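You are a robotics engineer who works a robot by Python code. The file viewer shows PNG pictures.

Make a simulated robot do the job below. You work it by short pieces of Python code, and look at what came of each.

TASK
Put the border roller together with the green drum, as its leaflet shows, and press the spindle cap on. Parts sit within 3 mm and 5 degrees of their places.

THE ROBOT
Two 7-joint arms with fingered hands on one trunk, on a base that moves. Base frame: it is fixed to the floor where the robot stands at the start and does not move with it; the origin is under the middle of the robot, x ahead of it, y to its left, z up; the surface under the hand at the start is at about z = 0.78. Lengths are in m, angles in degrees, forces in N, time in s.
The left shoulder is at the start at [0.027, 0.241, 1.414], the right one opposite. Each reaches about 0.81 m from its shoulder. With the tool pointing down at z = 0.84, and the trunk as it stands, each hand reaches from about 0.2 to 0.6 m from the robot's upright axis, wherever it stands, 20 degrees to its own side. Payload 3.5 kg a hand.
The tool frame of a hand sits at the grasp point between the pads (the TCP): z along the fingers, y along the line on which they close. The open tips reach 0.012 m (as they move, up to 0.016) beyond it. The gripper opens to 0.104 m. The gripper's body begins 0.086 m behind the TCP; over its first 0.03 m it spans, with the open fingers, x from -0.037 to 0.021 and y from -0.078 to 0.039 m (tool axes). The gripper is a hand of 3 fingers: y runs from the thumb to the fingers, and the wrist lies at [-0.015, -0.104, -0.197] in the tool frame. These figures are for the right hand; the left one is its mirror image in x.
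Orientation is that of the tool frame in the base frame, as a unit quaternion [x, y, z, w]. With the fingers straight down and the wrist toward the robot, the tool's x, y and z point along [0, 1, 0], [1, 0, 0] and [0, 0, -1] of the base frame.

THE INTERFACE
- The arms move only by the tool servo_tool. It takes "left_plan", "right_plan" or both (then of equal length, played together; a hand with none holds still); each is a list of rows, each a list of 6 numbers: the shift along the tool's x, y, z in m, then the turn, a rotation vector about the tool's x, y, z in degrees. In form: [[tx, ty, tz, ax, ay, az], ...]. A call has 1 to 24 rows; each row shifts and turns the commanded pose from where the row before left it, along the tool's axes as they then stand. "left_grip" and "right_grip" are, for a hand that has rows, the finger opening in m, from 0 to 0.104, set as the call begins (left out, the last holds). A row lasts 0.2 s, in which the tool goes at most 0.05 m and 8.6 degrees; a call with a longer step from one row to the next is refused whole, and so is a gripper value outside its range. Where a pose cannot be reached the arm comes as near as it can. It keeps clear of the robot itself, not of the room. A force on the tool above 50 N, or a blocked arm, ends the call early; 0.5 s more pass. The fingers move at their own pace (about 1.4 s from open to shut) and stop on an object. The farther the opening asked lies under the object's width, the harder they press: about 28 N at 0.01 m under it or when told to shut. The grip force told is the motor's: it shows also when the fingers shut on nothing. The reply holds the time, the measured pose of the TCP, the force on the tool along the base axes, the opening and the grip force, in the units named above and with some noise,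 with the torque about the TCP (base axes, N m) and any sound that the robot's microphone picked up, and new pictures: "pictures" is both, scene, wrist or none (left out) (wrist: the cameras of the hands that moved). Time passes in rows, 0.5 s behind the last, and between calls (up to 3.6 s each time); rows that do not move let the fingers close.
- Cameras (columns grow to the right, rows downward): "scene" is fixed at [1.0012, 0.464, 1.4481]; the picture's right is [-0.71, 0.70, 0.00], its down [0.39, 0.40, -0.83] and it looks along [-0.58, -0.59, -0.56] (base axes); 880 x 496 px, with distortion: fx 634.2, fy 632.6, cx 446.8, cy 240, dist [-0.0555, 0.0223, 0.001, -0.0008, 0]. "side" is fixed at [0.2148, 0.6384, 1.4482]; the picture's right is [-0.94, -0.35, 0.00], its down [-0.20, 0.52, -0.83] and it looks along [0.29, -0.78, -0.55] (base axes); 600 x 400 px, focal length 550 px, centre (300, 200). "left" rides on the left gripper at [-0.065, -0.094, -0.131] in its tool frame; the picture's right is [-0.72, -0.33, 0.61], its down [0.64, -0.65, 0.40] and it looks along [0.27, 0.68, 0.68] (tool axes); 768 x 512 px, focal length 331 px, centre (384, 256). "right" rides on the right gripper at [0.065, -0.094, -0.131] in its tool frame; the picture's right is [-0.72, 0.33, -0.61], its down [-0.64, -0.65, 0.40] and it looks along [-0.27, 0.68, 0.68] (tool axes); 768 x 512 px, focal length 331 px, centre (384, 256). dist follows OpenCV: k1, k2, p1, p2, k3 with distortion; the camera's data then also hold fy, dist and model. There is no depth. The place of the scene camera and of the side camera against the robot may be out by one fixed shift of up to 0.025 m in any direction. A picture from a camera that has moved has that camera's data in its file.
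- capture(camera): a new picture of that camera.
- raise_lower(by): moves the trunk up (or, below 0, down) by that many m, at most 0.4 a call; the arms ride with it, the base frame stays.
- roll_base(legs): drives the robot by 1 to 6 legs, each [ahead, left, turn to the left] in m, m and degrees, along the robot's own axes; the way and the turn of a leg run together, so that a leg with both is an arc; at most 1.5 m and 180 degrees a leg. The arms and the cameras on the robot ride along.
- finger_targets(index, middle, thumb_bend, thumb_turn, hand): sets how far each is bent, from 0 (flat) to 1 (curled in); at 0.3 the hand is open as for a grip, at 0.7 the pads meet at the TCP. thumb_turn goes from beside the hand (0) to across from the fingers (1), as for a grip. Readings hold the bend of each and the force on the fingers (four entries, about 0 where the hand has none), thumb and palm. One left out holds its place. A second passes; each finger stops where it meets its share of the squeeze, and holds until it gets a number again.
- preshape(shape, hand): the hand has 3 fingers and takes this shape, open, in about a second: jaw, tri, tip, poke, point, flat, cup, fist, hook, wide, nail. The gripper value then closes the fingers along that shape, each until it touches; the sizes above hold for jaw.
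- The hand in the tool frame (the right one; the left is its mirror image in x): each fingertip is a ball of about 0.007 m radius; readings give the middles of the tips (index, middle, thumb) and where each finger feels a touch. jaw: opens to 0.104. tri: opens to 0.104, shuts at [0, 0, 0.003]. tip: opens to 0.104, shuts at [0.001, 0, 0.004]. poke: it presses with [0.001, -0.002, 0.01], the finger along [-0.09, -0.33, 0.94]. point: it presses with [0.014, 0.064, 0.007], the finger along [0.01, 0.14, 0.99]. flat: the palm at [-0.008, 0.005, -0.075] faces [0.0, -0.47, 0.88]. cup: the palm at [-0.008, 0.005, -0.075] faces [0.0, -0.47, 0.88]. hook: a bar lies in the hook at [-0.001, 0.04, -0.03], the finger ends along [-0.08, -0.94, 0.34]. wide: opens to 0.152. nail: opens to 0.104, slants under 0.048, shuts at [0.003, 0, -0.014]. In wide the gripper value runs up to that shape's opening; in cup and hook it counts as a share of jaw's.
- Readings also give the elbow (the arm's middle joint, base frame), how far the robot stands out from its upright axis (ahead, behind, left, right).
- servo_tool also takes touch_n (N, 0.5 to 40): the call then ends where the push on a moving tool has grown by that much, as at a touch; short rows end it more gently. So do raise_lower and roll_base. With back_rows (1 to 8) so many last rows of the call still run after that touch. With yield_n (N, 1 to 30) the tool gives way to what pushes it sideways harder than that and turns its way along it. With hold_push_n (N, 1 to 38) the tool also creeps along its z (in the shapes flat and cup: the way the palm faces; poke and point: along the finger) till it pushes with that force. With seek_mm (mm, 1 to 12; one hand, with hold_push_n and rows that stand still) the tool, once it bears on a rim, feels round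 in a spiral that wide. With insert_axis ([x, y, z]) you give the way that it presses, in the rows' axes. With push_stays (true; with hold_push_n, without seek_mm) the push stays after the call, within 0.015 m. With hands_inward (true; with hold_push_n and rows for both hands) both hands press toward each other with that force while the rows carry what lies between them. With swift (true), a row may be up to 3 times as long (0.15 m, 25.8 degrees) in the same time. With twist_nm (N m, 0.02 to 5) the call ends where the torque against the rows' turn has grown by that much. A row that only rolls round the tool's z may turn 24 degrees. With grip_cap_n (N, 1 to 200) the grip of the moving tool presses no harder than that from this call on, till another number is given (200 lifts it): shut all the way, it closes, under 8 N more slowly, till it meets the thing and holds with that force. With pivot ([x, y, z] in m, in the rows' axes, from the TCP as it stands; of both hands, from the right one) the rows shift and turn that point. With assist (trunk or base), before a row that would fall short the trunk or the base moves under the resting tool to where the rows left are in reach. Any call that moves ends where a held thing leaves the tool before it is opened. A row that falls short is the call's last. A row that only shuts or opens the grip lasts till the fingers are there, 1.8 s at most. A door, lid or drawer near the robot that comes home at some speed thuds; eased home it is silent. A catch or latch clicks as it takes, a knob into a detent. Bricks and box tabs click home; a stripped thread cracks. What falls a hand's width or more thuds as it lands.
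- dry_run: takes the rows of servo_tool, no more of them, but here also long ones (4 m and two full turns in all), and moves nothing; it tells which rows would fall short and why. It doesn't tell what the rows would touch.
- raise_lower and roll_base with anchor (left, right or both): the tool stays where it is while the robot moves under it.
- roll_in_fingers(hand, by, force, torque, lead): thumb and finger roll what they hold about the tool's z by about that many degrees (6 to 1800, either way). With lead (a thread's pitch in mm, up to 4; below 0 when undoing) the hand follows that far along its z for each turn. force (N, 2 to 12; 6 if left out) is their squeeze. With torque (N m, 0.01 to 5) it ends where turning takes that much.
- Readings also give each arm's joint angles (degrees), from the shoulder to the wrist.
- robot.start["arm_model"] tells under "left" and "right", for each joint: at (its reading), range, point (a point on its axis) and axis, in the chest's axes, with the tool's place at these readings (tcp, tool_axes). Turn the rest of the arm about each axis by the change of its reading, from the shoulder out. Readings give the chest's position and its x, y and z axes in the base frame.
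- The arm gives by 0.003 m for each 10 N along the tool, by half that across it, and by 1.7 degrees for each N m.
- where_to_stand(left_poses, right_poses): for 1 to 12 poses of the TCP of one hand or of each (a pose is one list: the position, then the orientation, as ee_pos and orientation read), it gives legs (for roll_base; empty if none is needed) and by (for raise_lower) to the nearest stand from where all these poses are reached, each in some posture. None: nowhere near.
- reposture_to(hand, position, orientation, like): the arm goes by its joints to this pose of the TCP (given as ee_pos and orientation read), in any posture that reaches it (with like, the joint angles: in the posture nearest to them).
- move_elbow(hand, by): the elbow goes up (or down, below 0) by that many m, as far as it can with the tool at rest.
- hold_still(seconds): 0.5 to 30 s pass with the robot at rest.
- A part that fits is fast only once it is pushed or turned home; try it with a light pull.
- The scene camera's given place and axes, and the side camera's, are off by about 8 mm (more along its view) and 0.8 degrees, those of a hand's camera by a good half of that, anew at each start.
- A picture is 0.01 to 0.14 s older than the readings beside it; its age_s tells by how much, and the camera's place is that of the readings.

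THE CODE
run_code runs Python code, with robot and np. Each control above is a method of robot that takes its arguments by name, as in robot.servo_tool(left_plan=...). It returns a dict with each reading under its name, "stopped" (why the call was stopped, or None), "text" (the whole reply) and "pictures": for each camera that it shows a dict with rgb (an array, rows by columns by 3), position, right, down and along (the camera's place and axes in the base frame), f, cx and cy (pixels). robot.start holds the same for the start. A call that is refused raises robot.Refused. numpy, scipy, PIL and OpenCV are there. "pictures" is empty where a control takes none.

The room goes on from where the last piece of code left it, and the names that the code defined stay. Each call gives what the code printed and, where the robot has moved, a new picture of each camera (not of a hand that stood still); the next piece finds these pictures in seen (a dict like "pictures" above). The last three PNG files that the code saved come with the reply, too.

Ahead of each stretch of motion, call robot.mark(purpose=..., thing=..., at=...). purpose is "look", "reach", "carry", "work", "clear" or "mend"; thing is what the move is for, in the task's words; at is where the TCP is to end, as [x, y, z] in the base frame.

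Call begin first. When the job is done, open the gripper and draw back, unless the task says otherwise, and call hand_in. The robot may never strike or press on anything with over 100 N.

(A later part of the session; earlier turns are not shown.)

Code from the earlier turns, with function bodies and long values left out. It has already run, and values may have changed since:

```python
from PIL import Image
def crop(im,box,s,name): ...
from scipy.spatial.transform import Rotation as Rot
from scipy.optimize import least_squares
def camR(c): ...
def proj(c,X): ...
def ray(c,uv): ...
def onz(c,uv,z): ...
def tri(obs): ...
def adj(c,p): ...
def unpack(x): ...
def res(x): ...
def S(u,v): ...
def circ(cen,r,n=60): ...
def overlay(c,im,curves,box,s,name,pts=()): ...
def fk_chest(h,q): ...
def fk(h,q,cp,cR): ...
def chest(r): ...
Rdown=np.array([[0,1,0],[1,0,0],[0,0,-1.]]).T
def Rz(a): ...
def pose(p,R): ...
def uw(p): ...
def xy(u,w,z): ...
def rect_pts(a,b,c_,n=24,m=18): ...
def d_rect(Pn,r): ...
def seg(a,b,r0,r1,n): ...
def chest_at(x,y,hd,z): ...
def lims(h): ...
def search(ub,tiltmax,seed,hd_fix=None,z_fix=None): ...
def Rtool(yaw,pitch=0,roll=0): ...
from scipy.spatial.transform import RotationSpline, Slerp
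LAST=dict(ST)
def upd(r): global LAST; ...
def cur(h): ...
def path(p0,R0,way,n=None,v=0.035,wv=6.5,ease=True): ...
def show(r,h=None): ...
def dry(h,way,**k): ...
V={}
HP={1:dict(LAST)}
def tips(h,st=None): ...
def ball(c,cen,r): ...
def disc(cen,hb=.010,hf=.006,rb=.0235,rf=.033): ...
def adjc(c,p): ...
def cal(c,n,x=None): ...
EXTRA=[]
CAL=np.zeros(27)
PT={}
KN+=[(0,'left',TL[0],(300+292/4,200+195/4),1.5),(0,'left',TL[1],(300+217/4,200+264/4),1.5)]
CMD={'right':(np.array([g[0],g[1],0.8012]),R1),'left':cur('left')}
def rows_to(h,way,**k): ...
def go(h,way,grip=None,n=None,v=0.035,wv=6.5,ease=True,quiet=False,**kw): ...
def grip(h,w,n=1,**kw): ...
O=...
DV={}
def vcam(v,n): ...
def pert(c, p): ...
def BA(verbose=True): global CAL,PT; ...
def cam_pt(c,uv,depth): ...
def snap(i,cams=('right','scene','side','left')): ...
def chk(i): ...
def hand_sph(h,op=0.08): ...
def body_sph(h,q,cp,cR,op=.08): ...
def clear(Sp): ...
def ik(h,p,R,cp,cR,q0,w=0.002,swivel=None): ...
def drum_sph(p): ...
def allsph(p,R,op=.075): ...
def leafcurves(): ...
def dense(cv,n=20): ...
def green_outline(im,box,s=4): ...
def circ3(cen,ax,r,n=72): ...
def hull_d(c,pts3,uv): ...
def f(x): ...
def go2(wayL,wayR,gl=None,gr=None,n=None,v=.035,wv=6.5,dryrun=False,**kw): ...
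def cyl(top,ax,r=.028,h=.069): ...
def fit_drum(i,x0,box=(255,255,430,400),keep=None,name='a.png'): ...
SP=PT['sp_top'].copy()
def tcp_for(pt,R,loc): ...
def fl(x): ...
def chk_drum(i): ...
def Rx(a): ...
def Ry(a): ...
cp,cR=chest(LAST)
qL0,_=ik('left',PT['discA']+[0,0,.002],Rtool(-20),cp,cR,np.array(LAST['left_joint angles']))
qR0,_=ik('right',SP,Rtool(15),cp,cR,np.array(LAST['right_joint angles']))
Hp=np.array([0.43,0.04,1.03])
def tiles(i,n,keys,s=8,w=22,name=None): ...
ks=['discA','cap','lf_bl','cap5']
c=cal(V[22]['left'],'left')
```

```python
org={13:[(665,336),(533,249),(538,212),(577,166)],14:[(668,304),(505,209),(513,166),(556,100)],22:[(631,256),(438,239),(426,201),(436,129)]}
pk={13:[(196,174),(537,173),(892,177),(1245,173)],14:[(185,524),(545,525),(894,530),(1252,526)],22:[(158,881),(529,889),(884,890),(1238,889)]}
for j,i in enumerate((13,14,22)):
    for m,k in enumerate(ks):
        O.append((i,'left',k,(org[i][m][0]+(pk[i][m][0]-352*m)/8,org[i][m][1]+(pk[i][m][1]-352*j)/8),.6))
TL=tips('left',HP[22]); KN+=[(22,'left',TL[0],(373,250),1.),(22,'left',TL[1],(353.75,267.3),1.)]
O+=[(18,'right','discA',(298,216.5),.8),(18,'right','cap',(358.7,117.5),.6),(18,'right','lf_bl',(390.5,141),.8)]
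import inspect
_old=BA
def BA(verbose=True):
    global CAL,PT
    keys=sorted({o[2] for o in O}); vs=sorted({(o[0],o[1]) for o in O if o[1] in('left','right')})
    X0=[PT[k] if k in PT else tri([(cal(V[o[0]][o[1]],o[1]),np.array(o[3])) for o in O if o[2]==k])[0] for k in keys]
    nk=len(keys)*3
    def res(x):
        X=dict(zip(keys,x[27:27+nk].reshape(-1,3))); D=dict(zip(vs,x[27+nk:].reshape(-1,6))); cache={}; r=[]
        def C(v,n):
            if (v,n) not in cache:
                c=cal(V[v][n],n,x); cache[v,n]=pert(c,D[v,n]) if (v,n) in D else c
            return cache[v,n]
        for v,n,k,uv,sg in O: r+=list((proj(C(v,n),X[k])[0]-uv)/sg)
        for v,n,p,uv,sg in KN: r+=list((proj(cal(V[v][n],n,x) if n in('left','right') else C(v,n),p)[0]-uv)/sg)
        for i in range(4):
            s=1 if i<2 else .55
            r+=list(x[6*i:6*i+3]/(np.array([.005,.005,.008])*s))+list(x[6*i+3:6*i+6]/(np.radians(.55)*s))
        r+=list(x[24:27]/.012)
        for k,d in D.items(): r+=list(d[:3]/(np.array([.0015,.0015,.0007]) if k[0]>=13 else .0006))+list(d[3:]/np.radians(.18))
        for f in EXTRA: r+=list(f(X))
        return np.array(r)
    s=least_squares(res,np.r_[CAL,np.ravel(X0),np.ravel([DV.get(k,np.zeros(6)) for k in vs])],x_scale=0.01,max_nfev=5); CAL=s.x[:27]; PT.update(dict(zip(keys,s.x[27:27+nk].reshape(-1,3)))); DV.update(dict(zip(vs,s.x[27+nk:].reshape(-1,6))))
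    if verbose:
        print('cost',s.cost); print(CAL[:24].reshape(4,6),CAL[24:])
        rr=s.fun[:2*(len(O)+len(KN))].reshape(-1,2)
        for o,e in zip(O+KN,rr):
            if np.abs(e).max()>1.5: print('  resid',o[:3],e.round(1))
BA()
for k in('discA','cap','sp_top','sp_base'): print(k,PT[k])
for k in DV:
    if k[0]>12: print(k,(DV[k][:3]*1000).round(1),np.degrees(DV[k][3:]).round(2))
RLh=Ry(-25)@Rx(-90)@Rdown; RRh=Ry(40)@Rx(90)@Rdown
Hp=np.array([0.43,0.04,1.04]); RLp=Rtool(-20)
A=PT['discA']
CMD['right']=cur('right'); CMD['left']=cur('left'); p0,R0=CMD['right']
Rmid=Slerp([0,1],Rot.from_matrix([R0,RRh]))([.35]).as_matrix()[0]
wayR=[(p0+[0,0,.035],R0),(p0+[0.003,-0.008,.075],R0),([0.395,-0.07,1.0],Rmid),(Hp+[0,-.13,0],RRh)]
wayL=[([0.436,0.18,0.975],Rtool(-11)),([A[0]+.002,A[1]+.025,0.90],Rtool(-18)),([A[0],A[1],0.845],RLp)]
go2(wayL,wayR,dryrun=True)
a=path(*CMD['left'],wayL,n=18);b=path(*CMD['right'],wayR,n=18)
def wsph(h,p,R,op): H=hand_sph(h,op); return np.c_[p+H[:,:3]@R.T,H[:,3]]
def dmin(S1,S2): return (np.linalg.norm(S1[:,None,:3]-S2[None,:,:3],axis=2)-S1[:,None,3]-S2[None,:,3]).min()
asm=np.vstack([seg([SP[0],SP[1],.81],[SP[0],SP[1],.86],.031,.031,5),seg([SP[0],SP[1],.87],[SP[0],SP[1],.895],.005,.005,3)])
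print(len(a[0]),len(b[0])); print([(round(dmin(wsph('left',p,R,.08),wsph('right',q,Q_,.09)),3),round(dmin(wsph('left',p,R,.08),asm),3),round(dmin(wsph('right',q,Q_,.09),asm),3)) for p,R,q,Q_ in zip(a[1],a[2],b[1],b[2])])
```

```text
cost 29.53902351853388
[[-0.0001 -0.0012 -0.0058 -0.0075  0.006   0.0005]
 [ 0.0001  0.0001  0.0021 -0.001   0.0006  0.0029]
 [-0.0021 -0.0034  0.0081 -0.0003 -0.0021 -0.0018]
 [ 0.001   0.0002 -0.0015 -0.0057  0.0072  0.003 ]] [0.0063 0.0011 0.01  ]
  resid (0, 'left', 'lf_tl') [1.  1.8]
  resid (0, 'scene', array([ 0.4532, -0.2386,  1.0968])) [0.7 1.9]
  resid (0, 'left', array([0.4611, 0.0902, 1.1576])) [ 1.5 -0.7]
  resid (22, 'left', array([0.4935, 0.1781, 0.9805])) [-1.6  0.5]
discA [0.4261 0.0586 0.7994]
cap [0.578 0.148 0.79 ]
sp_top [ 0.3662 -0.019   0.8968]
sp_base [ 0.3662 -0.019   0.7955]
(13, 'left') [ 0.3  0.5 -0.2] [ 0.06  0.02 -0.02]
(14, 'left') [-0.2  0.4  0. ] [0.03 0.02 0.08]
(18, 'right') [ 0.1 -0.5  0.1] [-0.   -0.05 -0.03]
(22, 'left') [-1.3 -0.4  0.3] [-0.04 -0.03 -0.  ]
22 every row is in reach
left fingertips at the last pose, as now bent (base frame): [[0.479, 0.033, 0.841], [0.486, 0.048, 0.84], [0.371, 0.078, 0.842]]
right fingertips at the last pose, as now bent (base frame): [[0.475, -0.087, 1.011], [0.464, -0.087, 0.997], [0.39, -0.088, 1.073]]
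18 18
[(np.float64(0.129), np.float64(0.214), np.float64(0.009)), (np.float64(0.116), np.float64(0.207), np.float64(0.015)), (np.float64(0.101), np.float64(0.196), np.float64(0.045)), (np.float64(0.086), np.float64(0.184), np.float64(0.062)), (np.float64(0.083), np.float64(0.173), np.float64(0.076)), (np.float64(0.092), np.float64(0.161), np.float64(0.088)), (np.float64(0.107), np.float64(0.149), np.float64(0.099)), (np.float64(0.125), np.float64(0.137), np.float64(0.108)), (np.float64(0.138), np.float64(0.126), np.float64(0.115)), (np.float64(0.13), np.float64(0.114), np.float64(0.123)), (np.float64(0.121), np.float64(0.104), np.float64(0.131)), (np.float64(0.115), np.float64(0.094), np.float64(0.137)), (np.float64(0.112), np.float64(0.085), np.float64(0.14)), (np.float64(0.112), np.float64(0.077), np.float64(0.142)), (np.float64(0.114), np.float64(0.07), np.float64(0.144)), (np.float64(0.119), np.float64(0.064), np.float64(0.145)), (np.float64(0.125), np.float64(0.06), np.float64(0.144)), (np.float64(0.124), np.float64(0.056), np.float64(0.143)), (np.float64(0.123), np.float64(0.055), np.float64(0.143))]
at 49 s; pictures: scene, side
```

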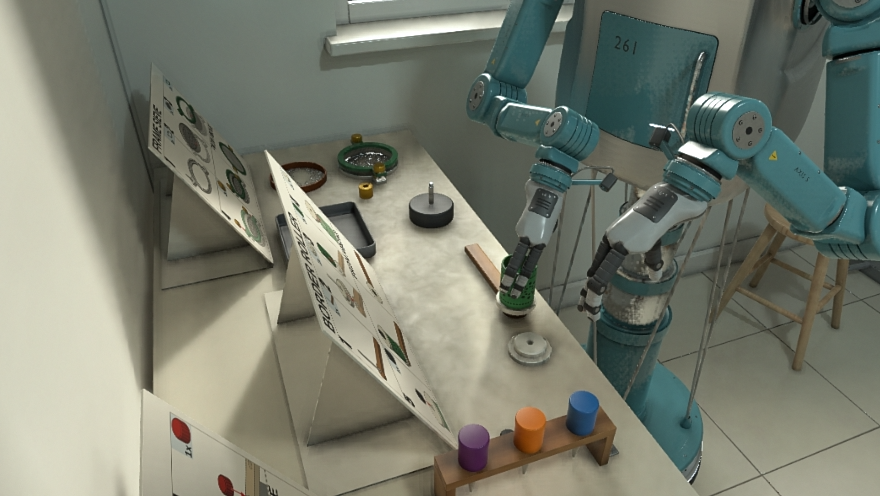

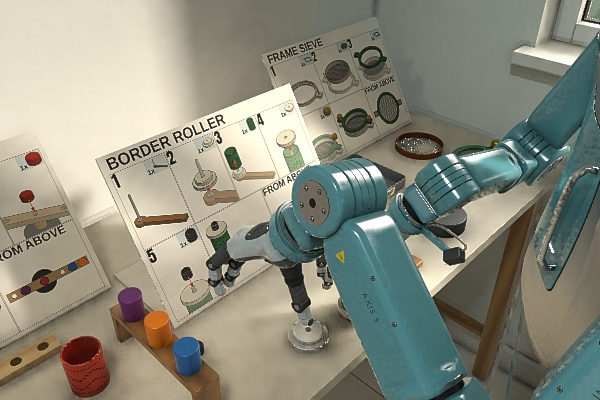

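```python
robot.mark(purpose='reach',thing='upper end disc',at=[float(A[0]),float(A[1]),0.801])
wayL[-1]=([A[0],A[1],0.835],RLp)
r=go2(wayL,wayR,gl=0.059,v=.04,wv=7.5)
snap(23)
c=cal(V[23]['left'],'left');overlay(c,c['rgb'],disc(A,rb=.0245,rf=.0335)+[ball(c,t,rr) for t,rr in zip(tips('left'),(.007,.007,.008))],(320,230,520,430),6,'a.png')
ims=[]
for n,box in(('scene',(480,220,560,325)),('side',(320,225,400,330))):
    c=cal(V[23][n],n); ims.append(overlay(c,c['rgb'],[circ([SP[0],SP[1],z],rr) for z,rr in((.803,.028),(.873,.028),(.797,.0335),(.897,.003))],box,10,None))
Image.fromarray(np.hstack(ims)).save('b.png')
```

```text
t 53.1 stopped None chest [0.0137, 0.0046, 1.2843] base [-0.0103, 0.005, -0.2]
left {'ee_pos': [0.4254, 0.0575, 0.8339], 'orientation': [0.819, 0.573, -0.001, -0.001], 'ft_force': [-0.3, -0.4, 0.3], 'torque': [-0.01, 0.04, -0.02], 'width': 0.0582, 'gripper_force': 0.1, 'finger forces': [0.0, 0.1, 0.0, 0.1, 0.0, 0.1], 'fingertips': [[-0.0058, 0.0358, 0.004], [0.011, 0.0371, 0.0026], [0.0002, -0.0373, 0.0027]], 'joint angles': [17.0, 12.1, -40.0, 101.3, 3.4, -68.8, 23.9], 'elbow': [0.1262, 0.2894, 0.9969]}
right {'ee_pos': [0.4298, -0.0911, 1.0378], 'orientation': [-0.641, -0.296, -0.299, 0.642], 'ft_force': [-0.3, -0.2, 0.1], 'torque': [-0.02, 0.02, 0.02], 'width': 0.0903, 'gripper_force': 0.0, 'finger forces': [0.1, 0.0, 0.0, 0.1, 0.0, 0.0], 'fingertips': [[0.0067, 0.0522, 0.0038], [-0.0114, 0.0519, 0.0041], [0.0002, -0.0526, 0.0029]], 'joint angles': [8.2, 11.4, 1.6, 113.7, 66.0, -74.4, 73.7], 'elbow': [0.0816, -0.2982, 0.9928]}
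  > left joints allow a turn about the tool's z of: [140.0, -40.0]
  > right joints allow a turn about the tool's z of: [140.0, -160.0]
at 53 s; pictures: scene, right, left, side, a.png, b.png
```

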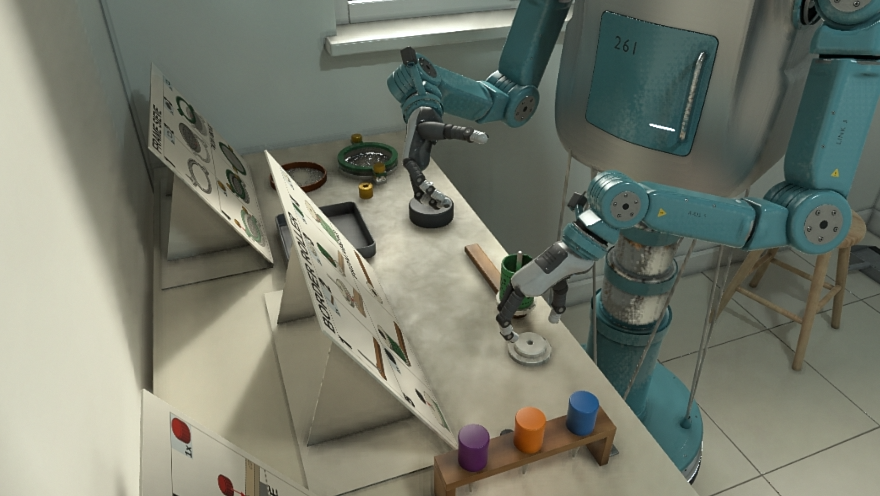

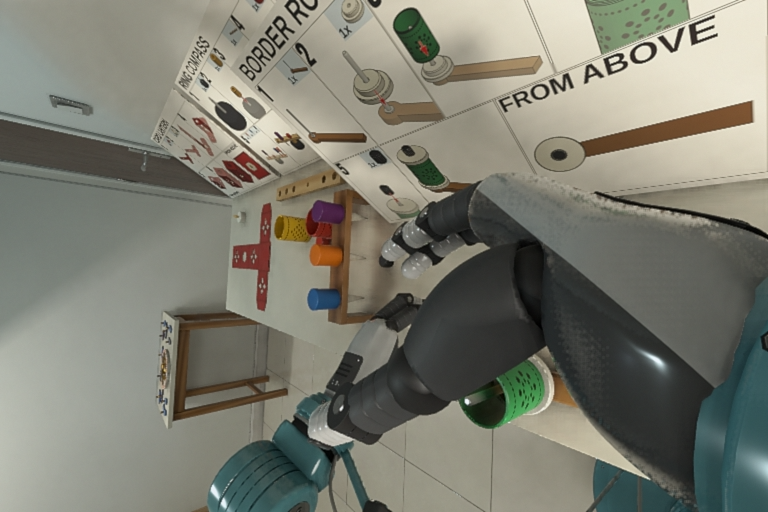

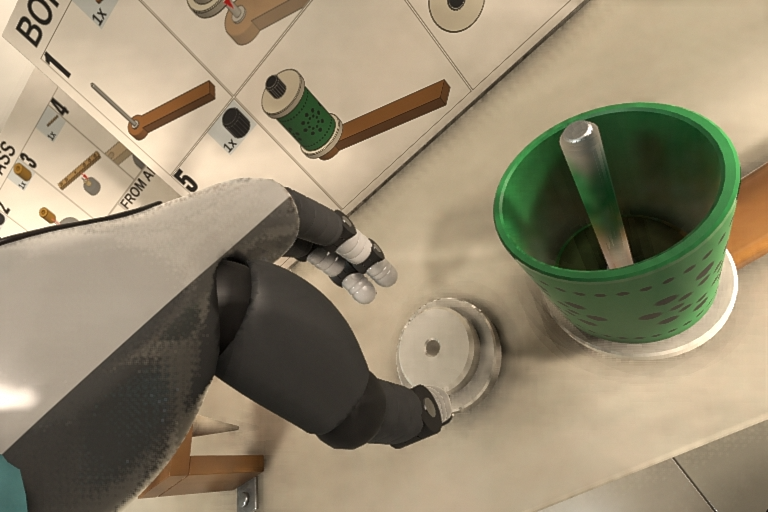

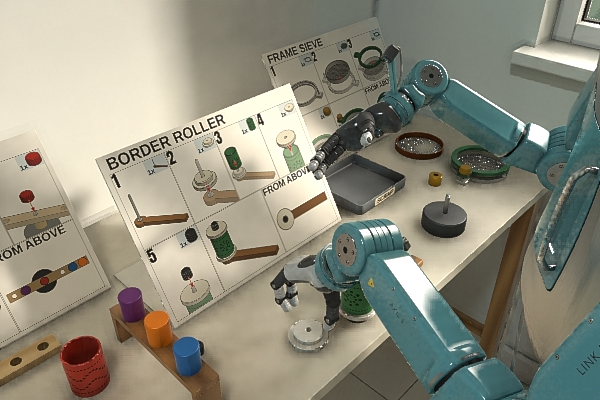

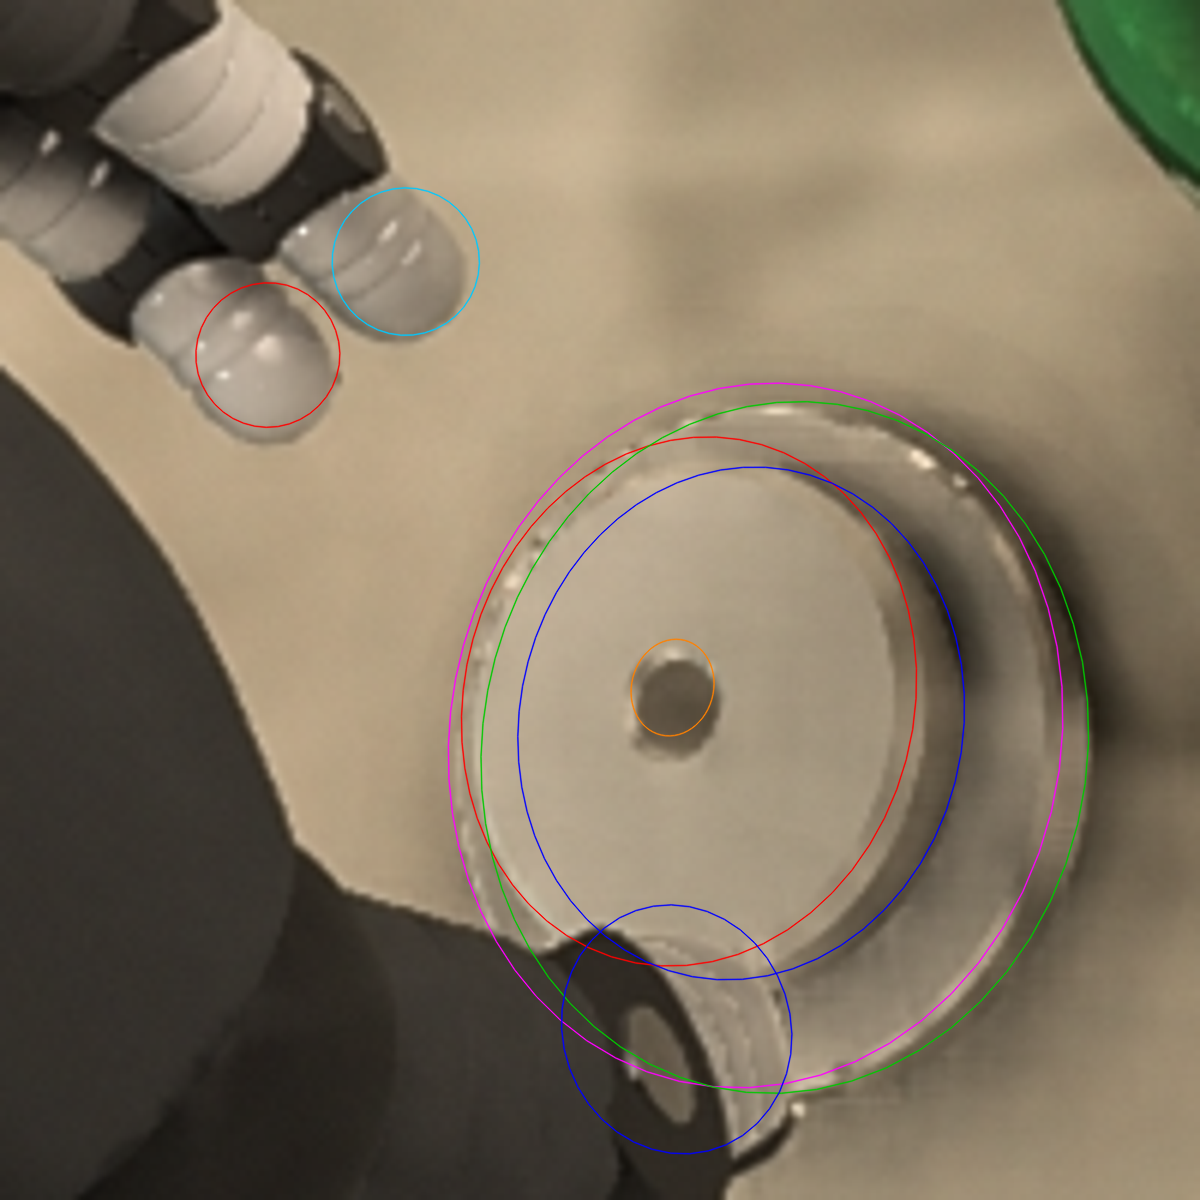

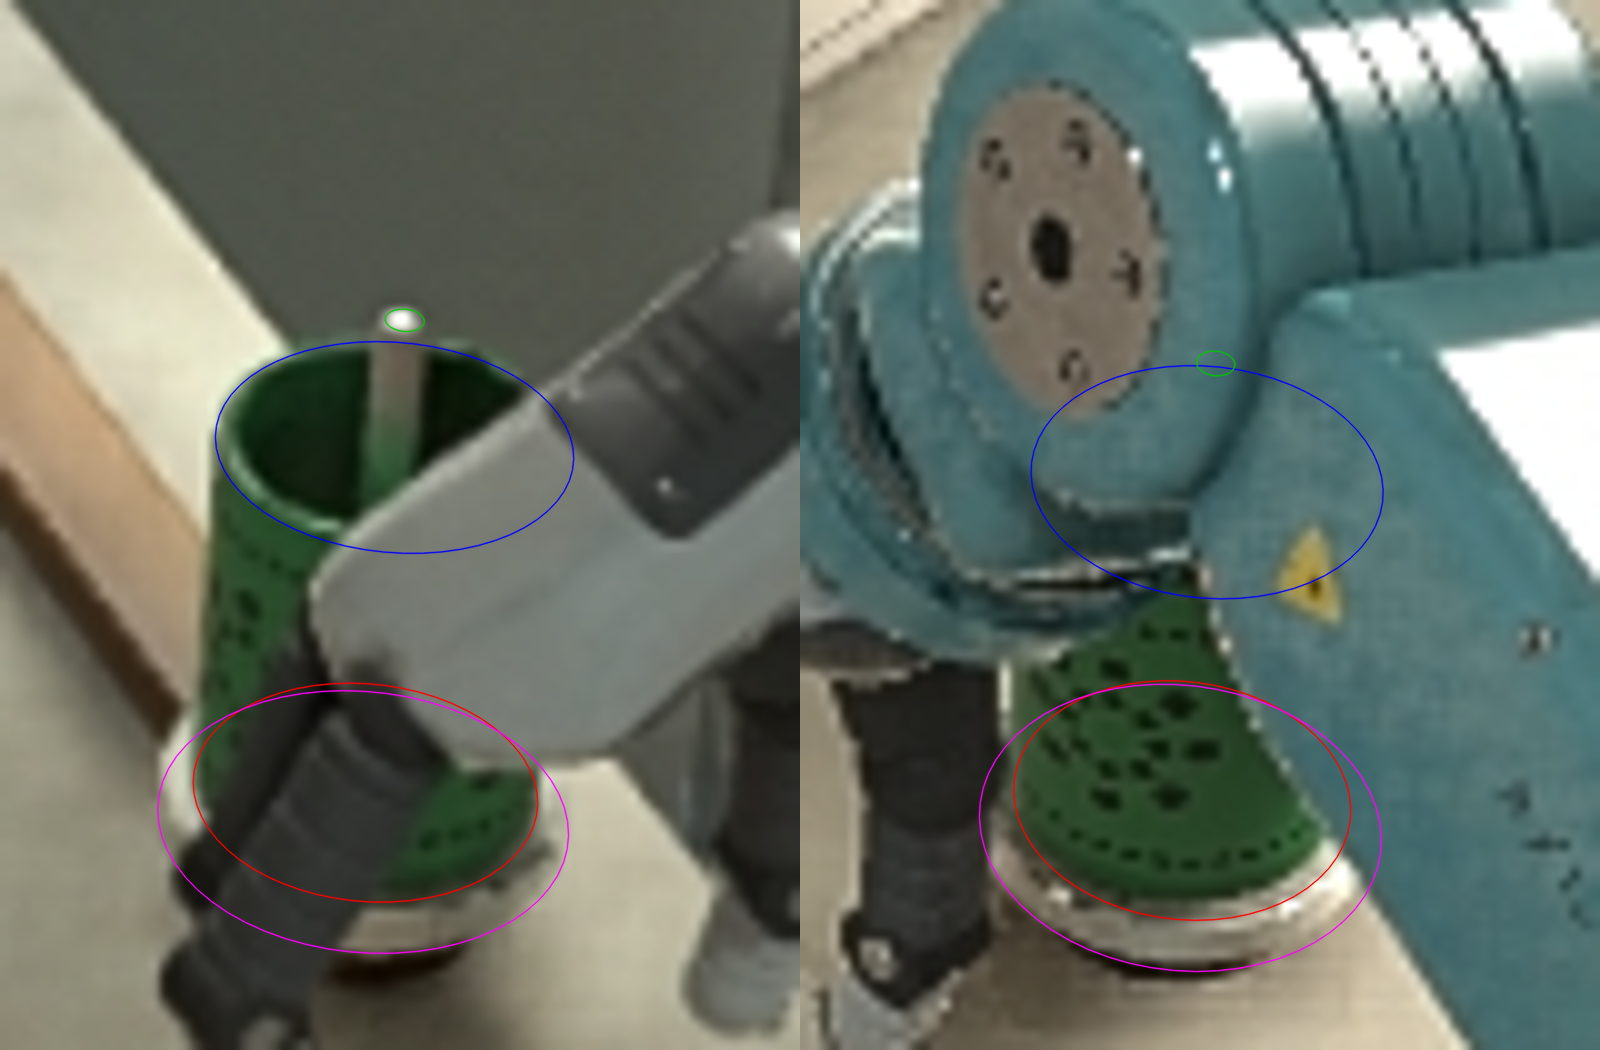

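```python
c=cal(V[23]['left'],'left')
A2=onz(c,(320+674/6,230+702/6),A[2]); print(A2-A)
T=onz(c,(577.5,131),.897); print(T)
overlay(c,c['rgb'],[circ([T[0],T[1],z],rr) for z,rr in((.804,.028),(.8745,.028),(.803,.0335),(.897,.003))],(480,90,768,390),4.5,'a.png')
c=cal(V[23]['right'],'right');overlay(c,c['rgb'],[],(440,330,600,450),9,'b.png');
```

```text
[-0.0011  0.0009  0.    ]
[ 0.3655 -0.0176  0.897 ]
at 53 s; pictures: a.png, b.png
```

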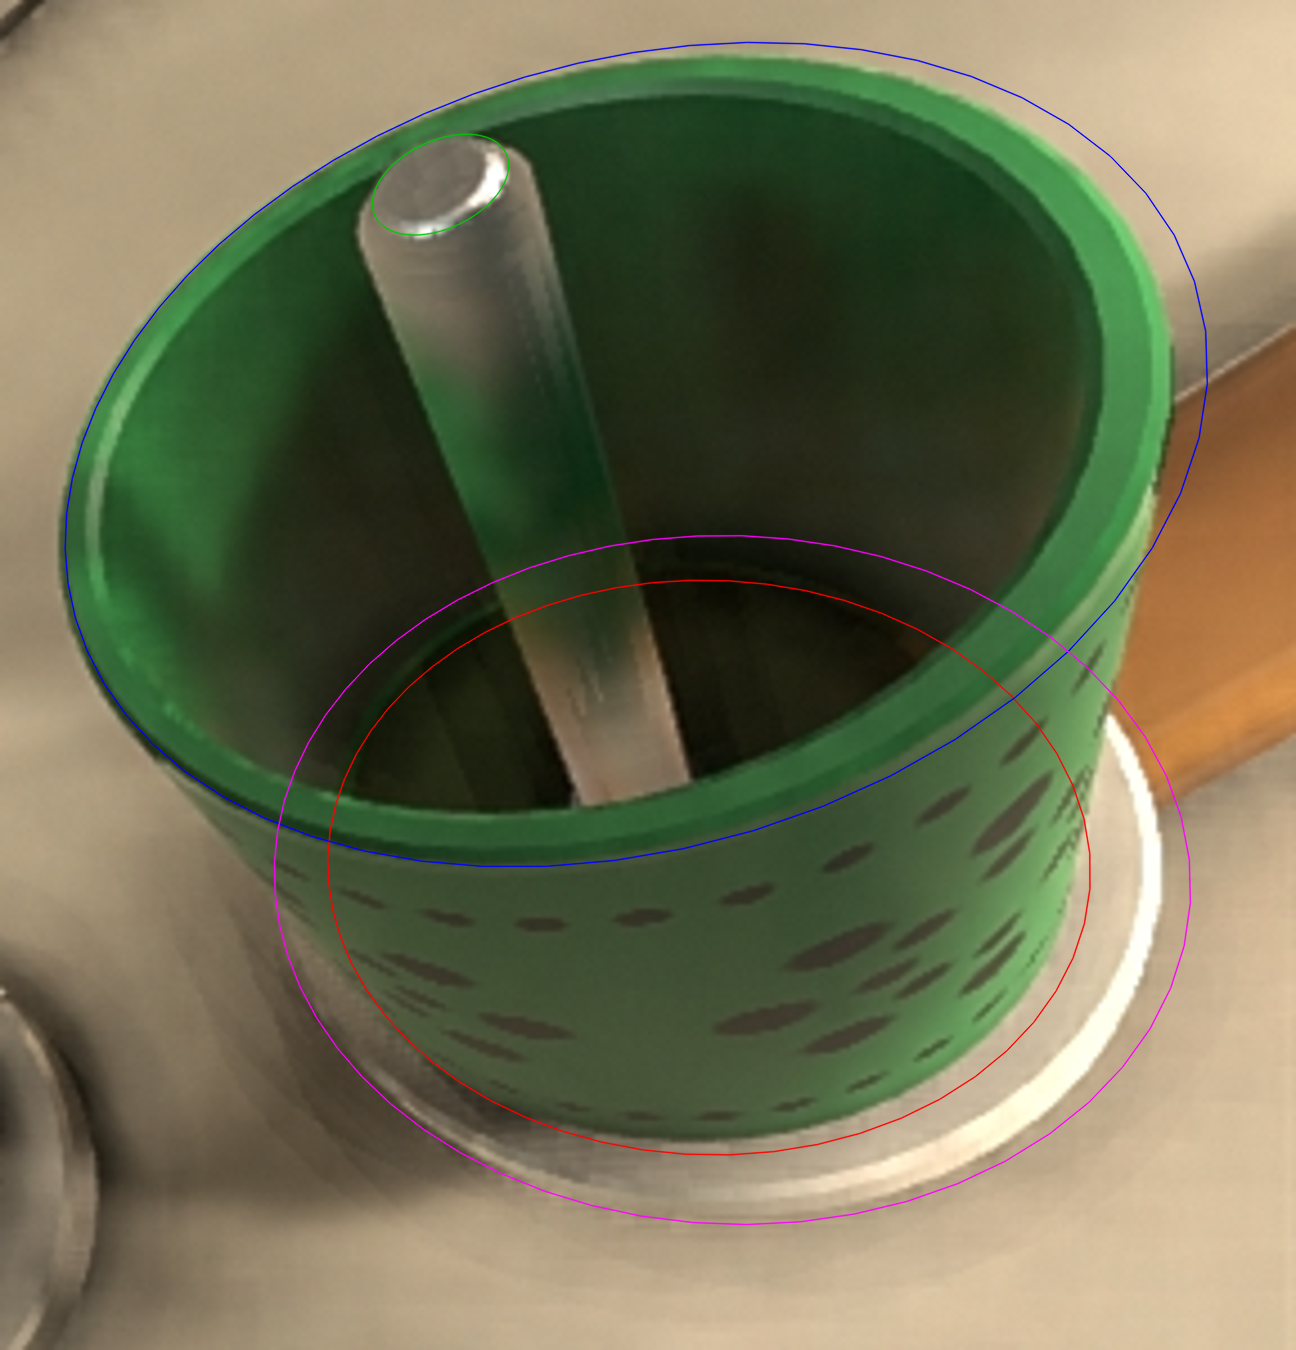

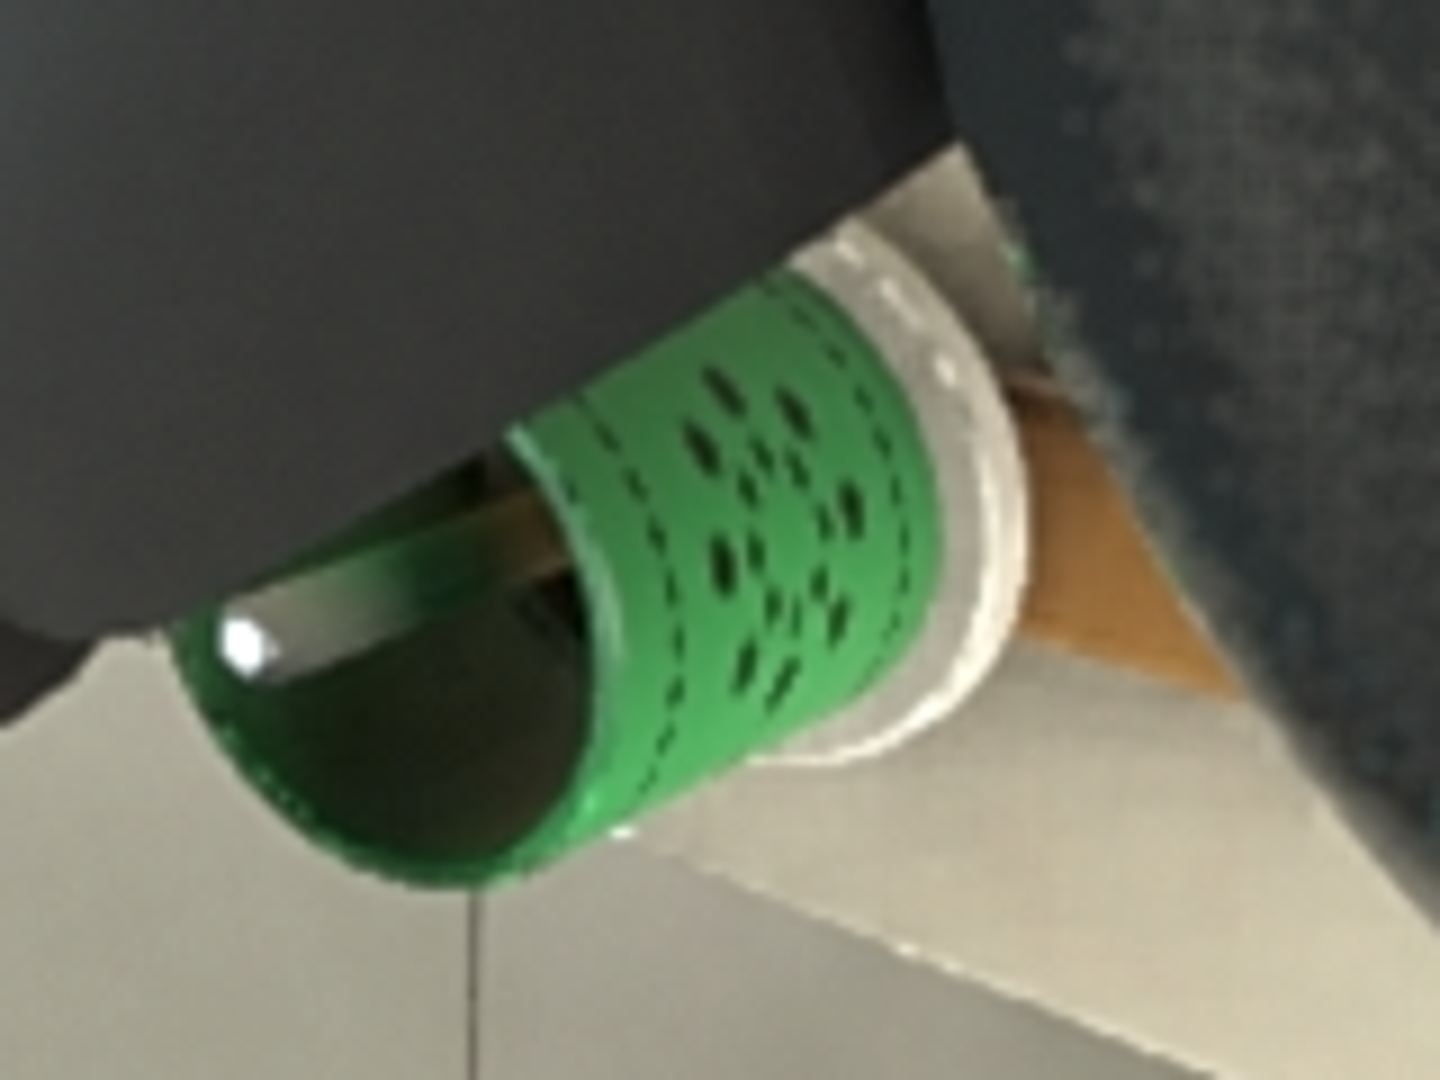

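```python
p0=CMD['left'][0]
r=go('left',[(p0+[-.0007,.0012,-.0327],RLp)],n=4)
snap(24,('left','scene','side'))
c=cal(V[24]['left'],'left'); p,R=cur('left')
overlay(c,c['rgb'],disc(A2,rb=.0245,rf=.0335)+[ball(c,t,rr) for t,rr in zip(tips('left'),(.007,.007,.008))],(310,230,510,430),6,'a.png');
```

```text
t 54.3 stopped None chest [0.0137, 0.0047, 1.2843] base [-0.0103, 0.005, -0.2]
left {'ee_pos': [0.4249, 0.0588, 0.8009], 'orientation': [0.819, 0.573, -0.001, -0.001], 'ft_force': [0.4, 0.0, 0.3], 'torque': [0.02, 0.0, 0.0], 'width': 0.0582, 'gripper_force': 0.1, 'finger forces': [0.1, 0.0, 0.1, 0.0, 0.0, 0.0], 'fingertips': [[-0.0058, 0.0358, 0.004], [0.011, 0.0371, 0.0026], [0.0002, -0.0373, 0.0027]], 'joint angles': [15.8, 11.6, -40.5, 95.3, 2.1, -62.2, 24.2], 'elbow': [0.1157, 0.2852, 0.9914]}
  > left joints allow a turn about the tool's z of: [120.0, -30.0]
at 54 s; pictures: scene, left, side, a.png
```

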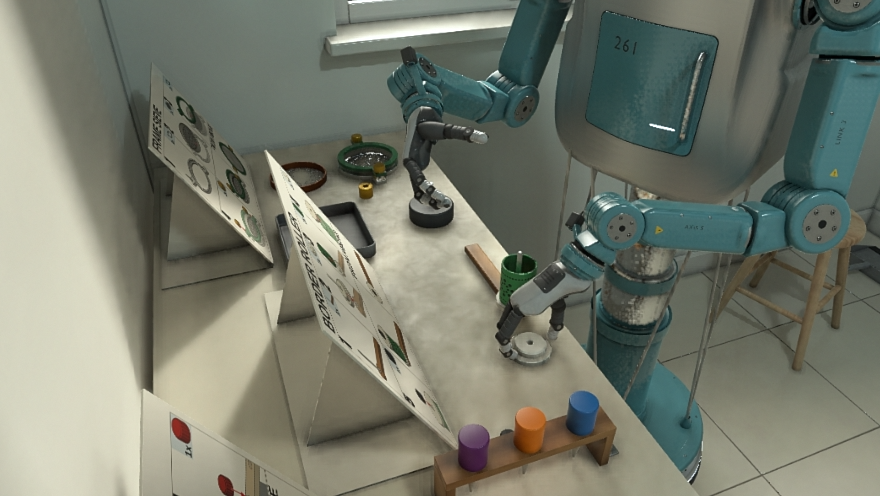

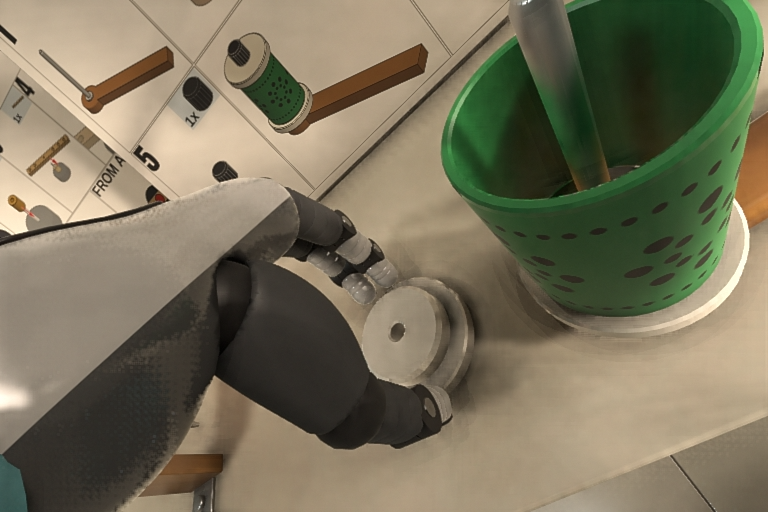

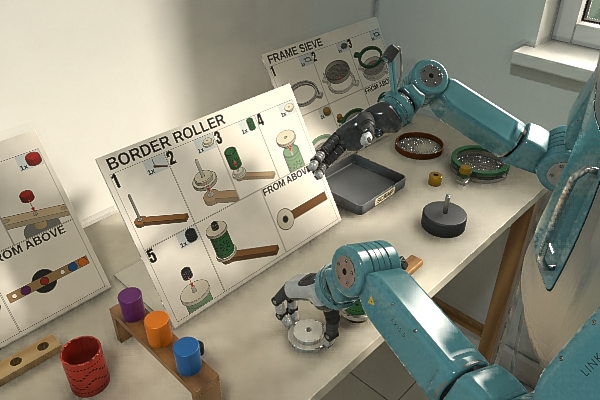

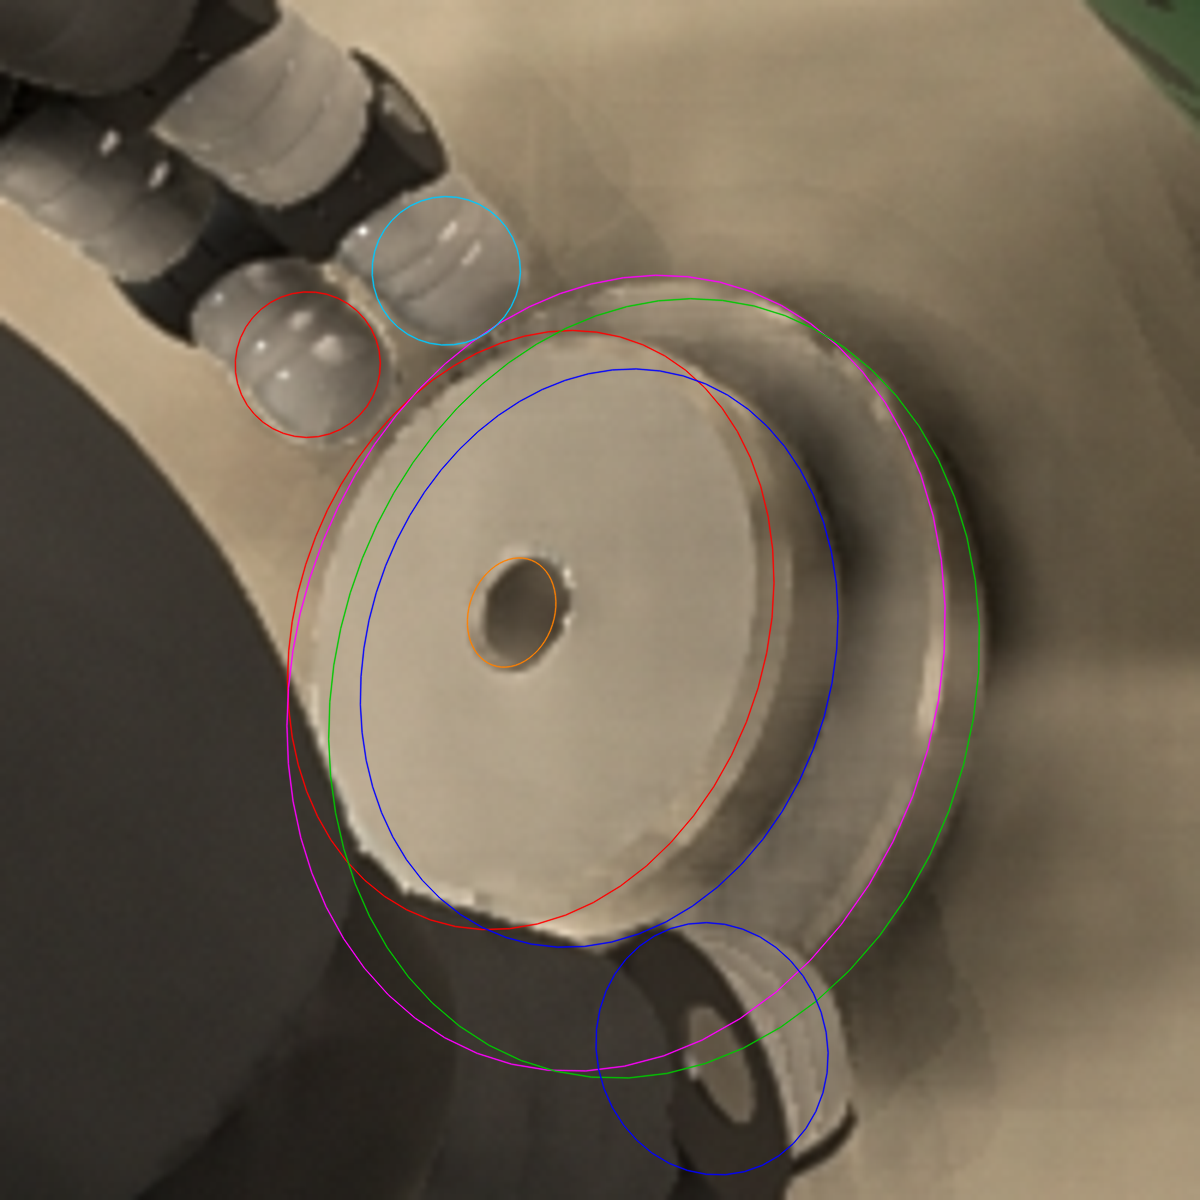

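```python
r=grip('left',0.03,grip_cap_n=10)
snap(25,('left',))
Hp=np.array([0.43,0.02,1.04]); p0=CMD['left'][0]
Rm=Slerp([0,1],Rot.from_matrix([RLp,RLh]))
wayL=[(p0+[0,0,.035],RLp),(p0+[0.003,0.004,.11],Rm([.2]).as_matrix()[0]),([.43,.05,1.0],Rm([.65]).as_matrix()[0]),(Hp,RLh)]
wayR=[(Hp+[0,-.06,0],RRh)]
d=go2(wayL,wayR,dryrun=True)
a=path(*CMD['left'],wayL,n=18);b=path(*CMD['right'],wayR,n=18)
def discs(p,R): t=np.linspace(0,6.28,12)[:,None]; return np.c_[p+R[:,2]*.014+.028*(R[:,0]*np.cos(t)+R[:,1]*np.sin(t)),np.full(12,.007)]
print([(round(float(dmin(np.vstack([wsph('left',p,R,.045),discs(p,R)]),wsph('right',q,Q_,.09))),3),round(float(dmin(np.vstack([wsph('left',p,R,.045),discs(p,R)]),asm)),3)) for p,R,q,Q_ in zip(a[1],a[2],b[1],b[2])])
```

```text
t 55.5 stopped None chest [0.0136, 0.0047, 1.2843] base [-0.0103, 0.005, -0.2]
left {'ee_pos': [0.4251, 0.0599, 0.8009], 'orientation': [0.819, 0.573, 0.0, 0.0], 'ft_force': [-0.4, -0.3, 1.7], 'torque': [0.0, 0.0, 0.01], 'width': 0.043, 'gripper_force': 9.9, 'finger forces': [6.3, 1.6, 0.0, 0.0, 7.2, 0.0], 'fingertips': [[-0.0057, 0.0292, 0.0035], [0.0105, 0.029, 0.0039], [-0.0001, -0.029, 0.0024]], 'joint angles': [15.8, 11.7, -40.5, 95.4, 2.1, -62.2, 24.2], 'elbow': [0.1157, 0.2852, 0.9914]}
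  > left_touch: [[-0.0056, 0.0254, 0.0055], [0.0092, 0.0239, 0.0043], [-0.0005, -0.0238, 0.0048]]
  > left joints allow a turn about the tool's z of: [120.0, -30.0]
16 every row is in reach
left fingertips at the last pose, as now bent (base frame): [[0.454, 0.015, 1.057], [0.462, 0.015, 1.041], [0.404, 0.016, 1.027]]
right fingertips at the last pose, as now bent (base frame): [[0.475, -0.037, 1.011], [0.464, -0.037, 0.997], [0.39, -0.038, 1.073]]
[(0.142, 0.036), (0.132, 0.033), (0.123, 0.033), (0.121, 0.034), (0.121, 0.041), (0.116, 0.052), (0.111, 0.062), (0.099, 0.072), (0.089, 0.082), (0.081, 0.088), (0.074, 0.095), (0.07, 0.099), (0.067, 0.103), (0.064, 0.106), (0.059, 0.11), (0.053, 0.113), (0.044, 0.117), (0.037, 0.121), (0.034, 0.122)]
at 55 s; pictures: scene, left, side
```

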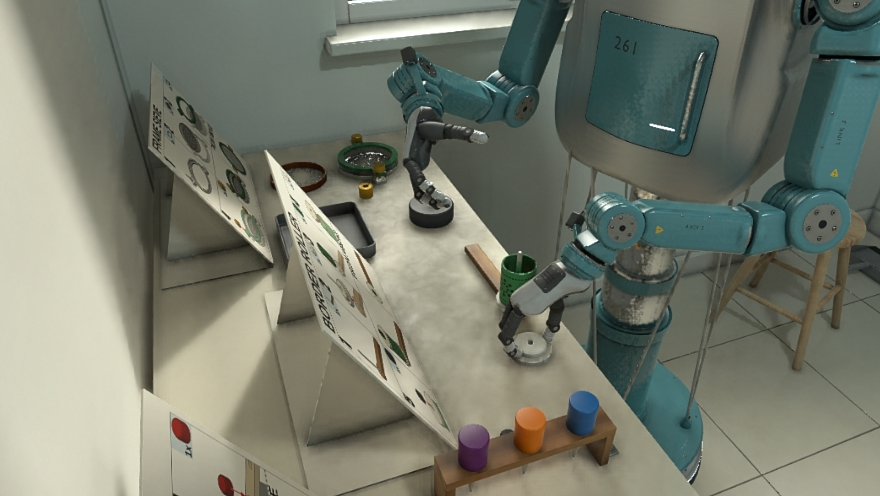

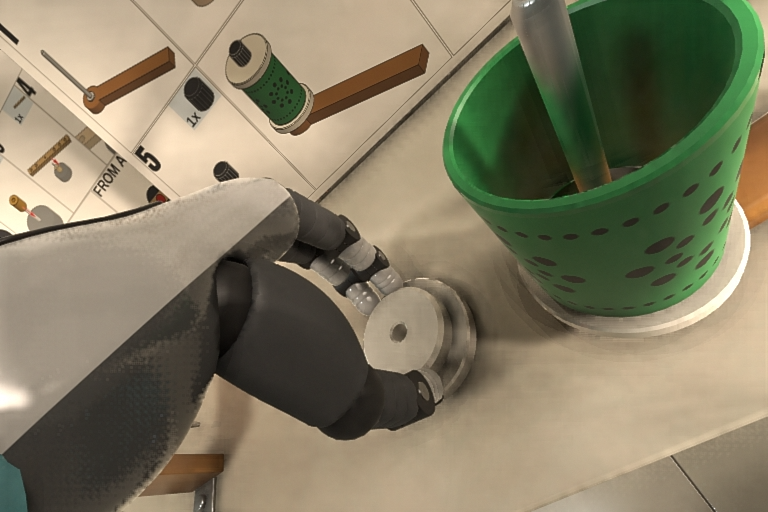

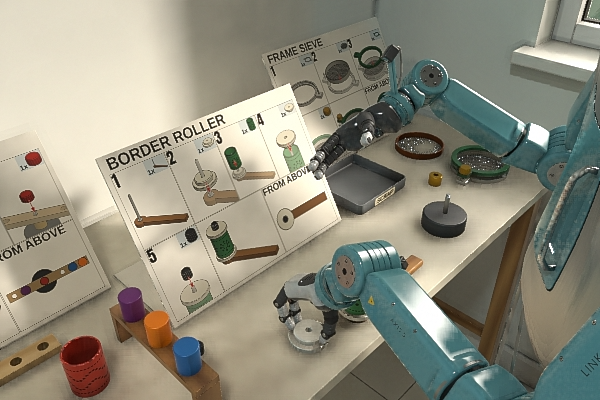

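```python
robot.mark(purpose='carry',thing='upper end disc',at=[float(x) for x in Hp])
wayR=[(Hp+[0,-.05,0],RRh)]
r=go2(wayL,wayR,gr=0.083)
snap(26)
```

```text
t 58.6 stopped stopped in row 14 (left hand): the held thing left the tool; the commanded pose is now the measured one chest [0.0136, 0.0048, 1.2847] base [-0.0103, 0.005, -0.2]
left {'ee_pos': [0.4306, 0.0436, 1.0123], 'orientation': [0.698, 0.456, -0.296, 0.465], 'ft_force': [0.1, -0.6, 0.3], 'torque': [0.04, -0.01, 0.02], 'width': 0.0284, 'gripper_force': 9.7, 'finger forces': [0.1, 0.0, 0.0, 0.0, 0.1, 0.1], 'fingertips': [[-0.006, 0.017, 0.0026], [0.0109, 0.0222, 0.0032], [-0.0017, -0.0168, 0.0027]], 'joint angles': [7.7, 21.1, -17.6, 107.0, 85.5, -37.2, -4.1], 'elbow': [0.0806, 0.3436, 1.0031]}
right {'ee_pos': [0.431, -0.0446, 1.0402], 'orientation': [0.642, 0.297, 0.299, -0.641], 'ft_force': [0.0, -1.0, -0.2], 'torque': [0.0, 0.0, 0.01], 'width': 0.0845, 'gripper_force': 0.0, 'finger forces': [0.0, 0.1, 0.1, 0.0, 0.1, 0.0], 'fingertips': [[0.0064, 0.0479, 0.0038], [-0.0106, 0.0488, 0.004], [0.0002, -0.0497, 0.003]], 'joint angles': [9.7, 13.9, -9.4, 114.7, 61.5, -65.8, 80.8], 'elbow': [0.0887, -0.3048, 0.9924]}
  > left joints allow a turn about the tool's z of: [170.0, -160.0]
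  > right joints allow a turn about the tool's z of: [130.0, -200.0]
  > heard: thud
  > stopped in row 14 (left hand): the held thing left the tool; the commanded pose is now the measured one
at 59 s; pictures: scene, right, left, side
```

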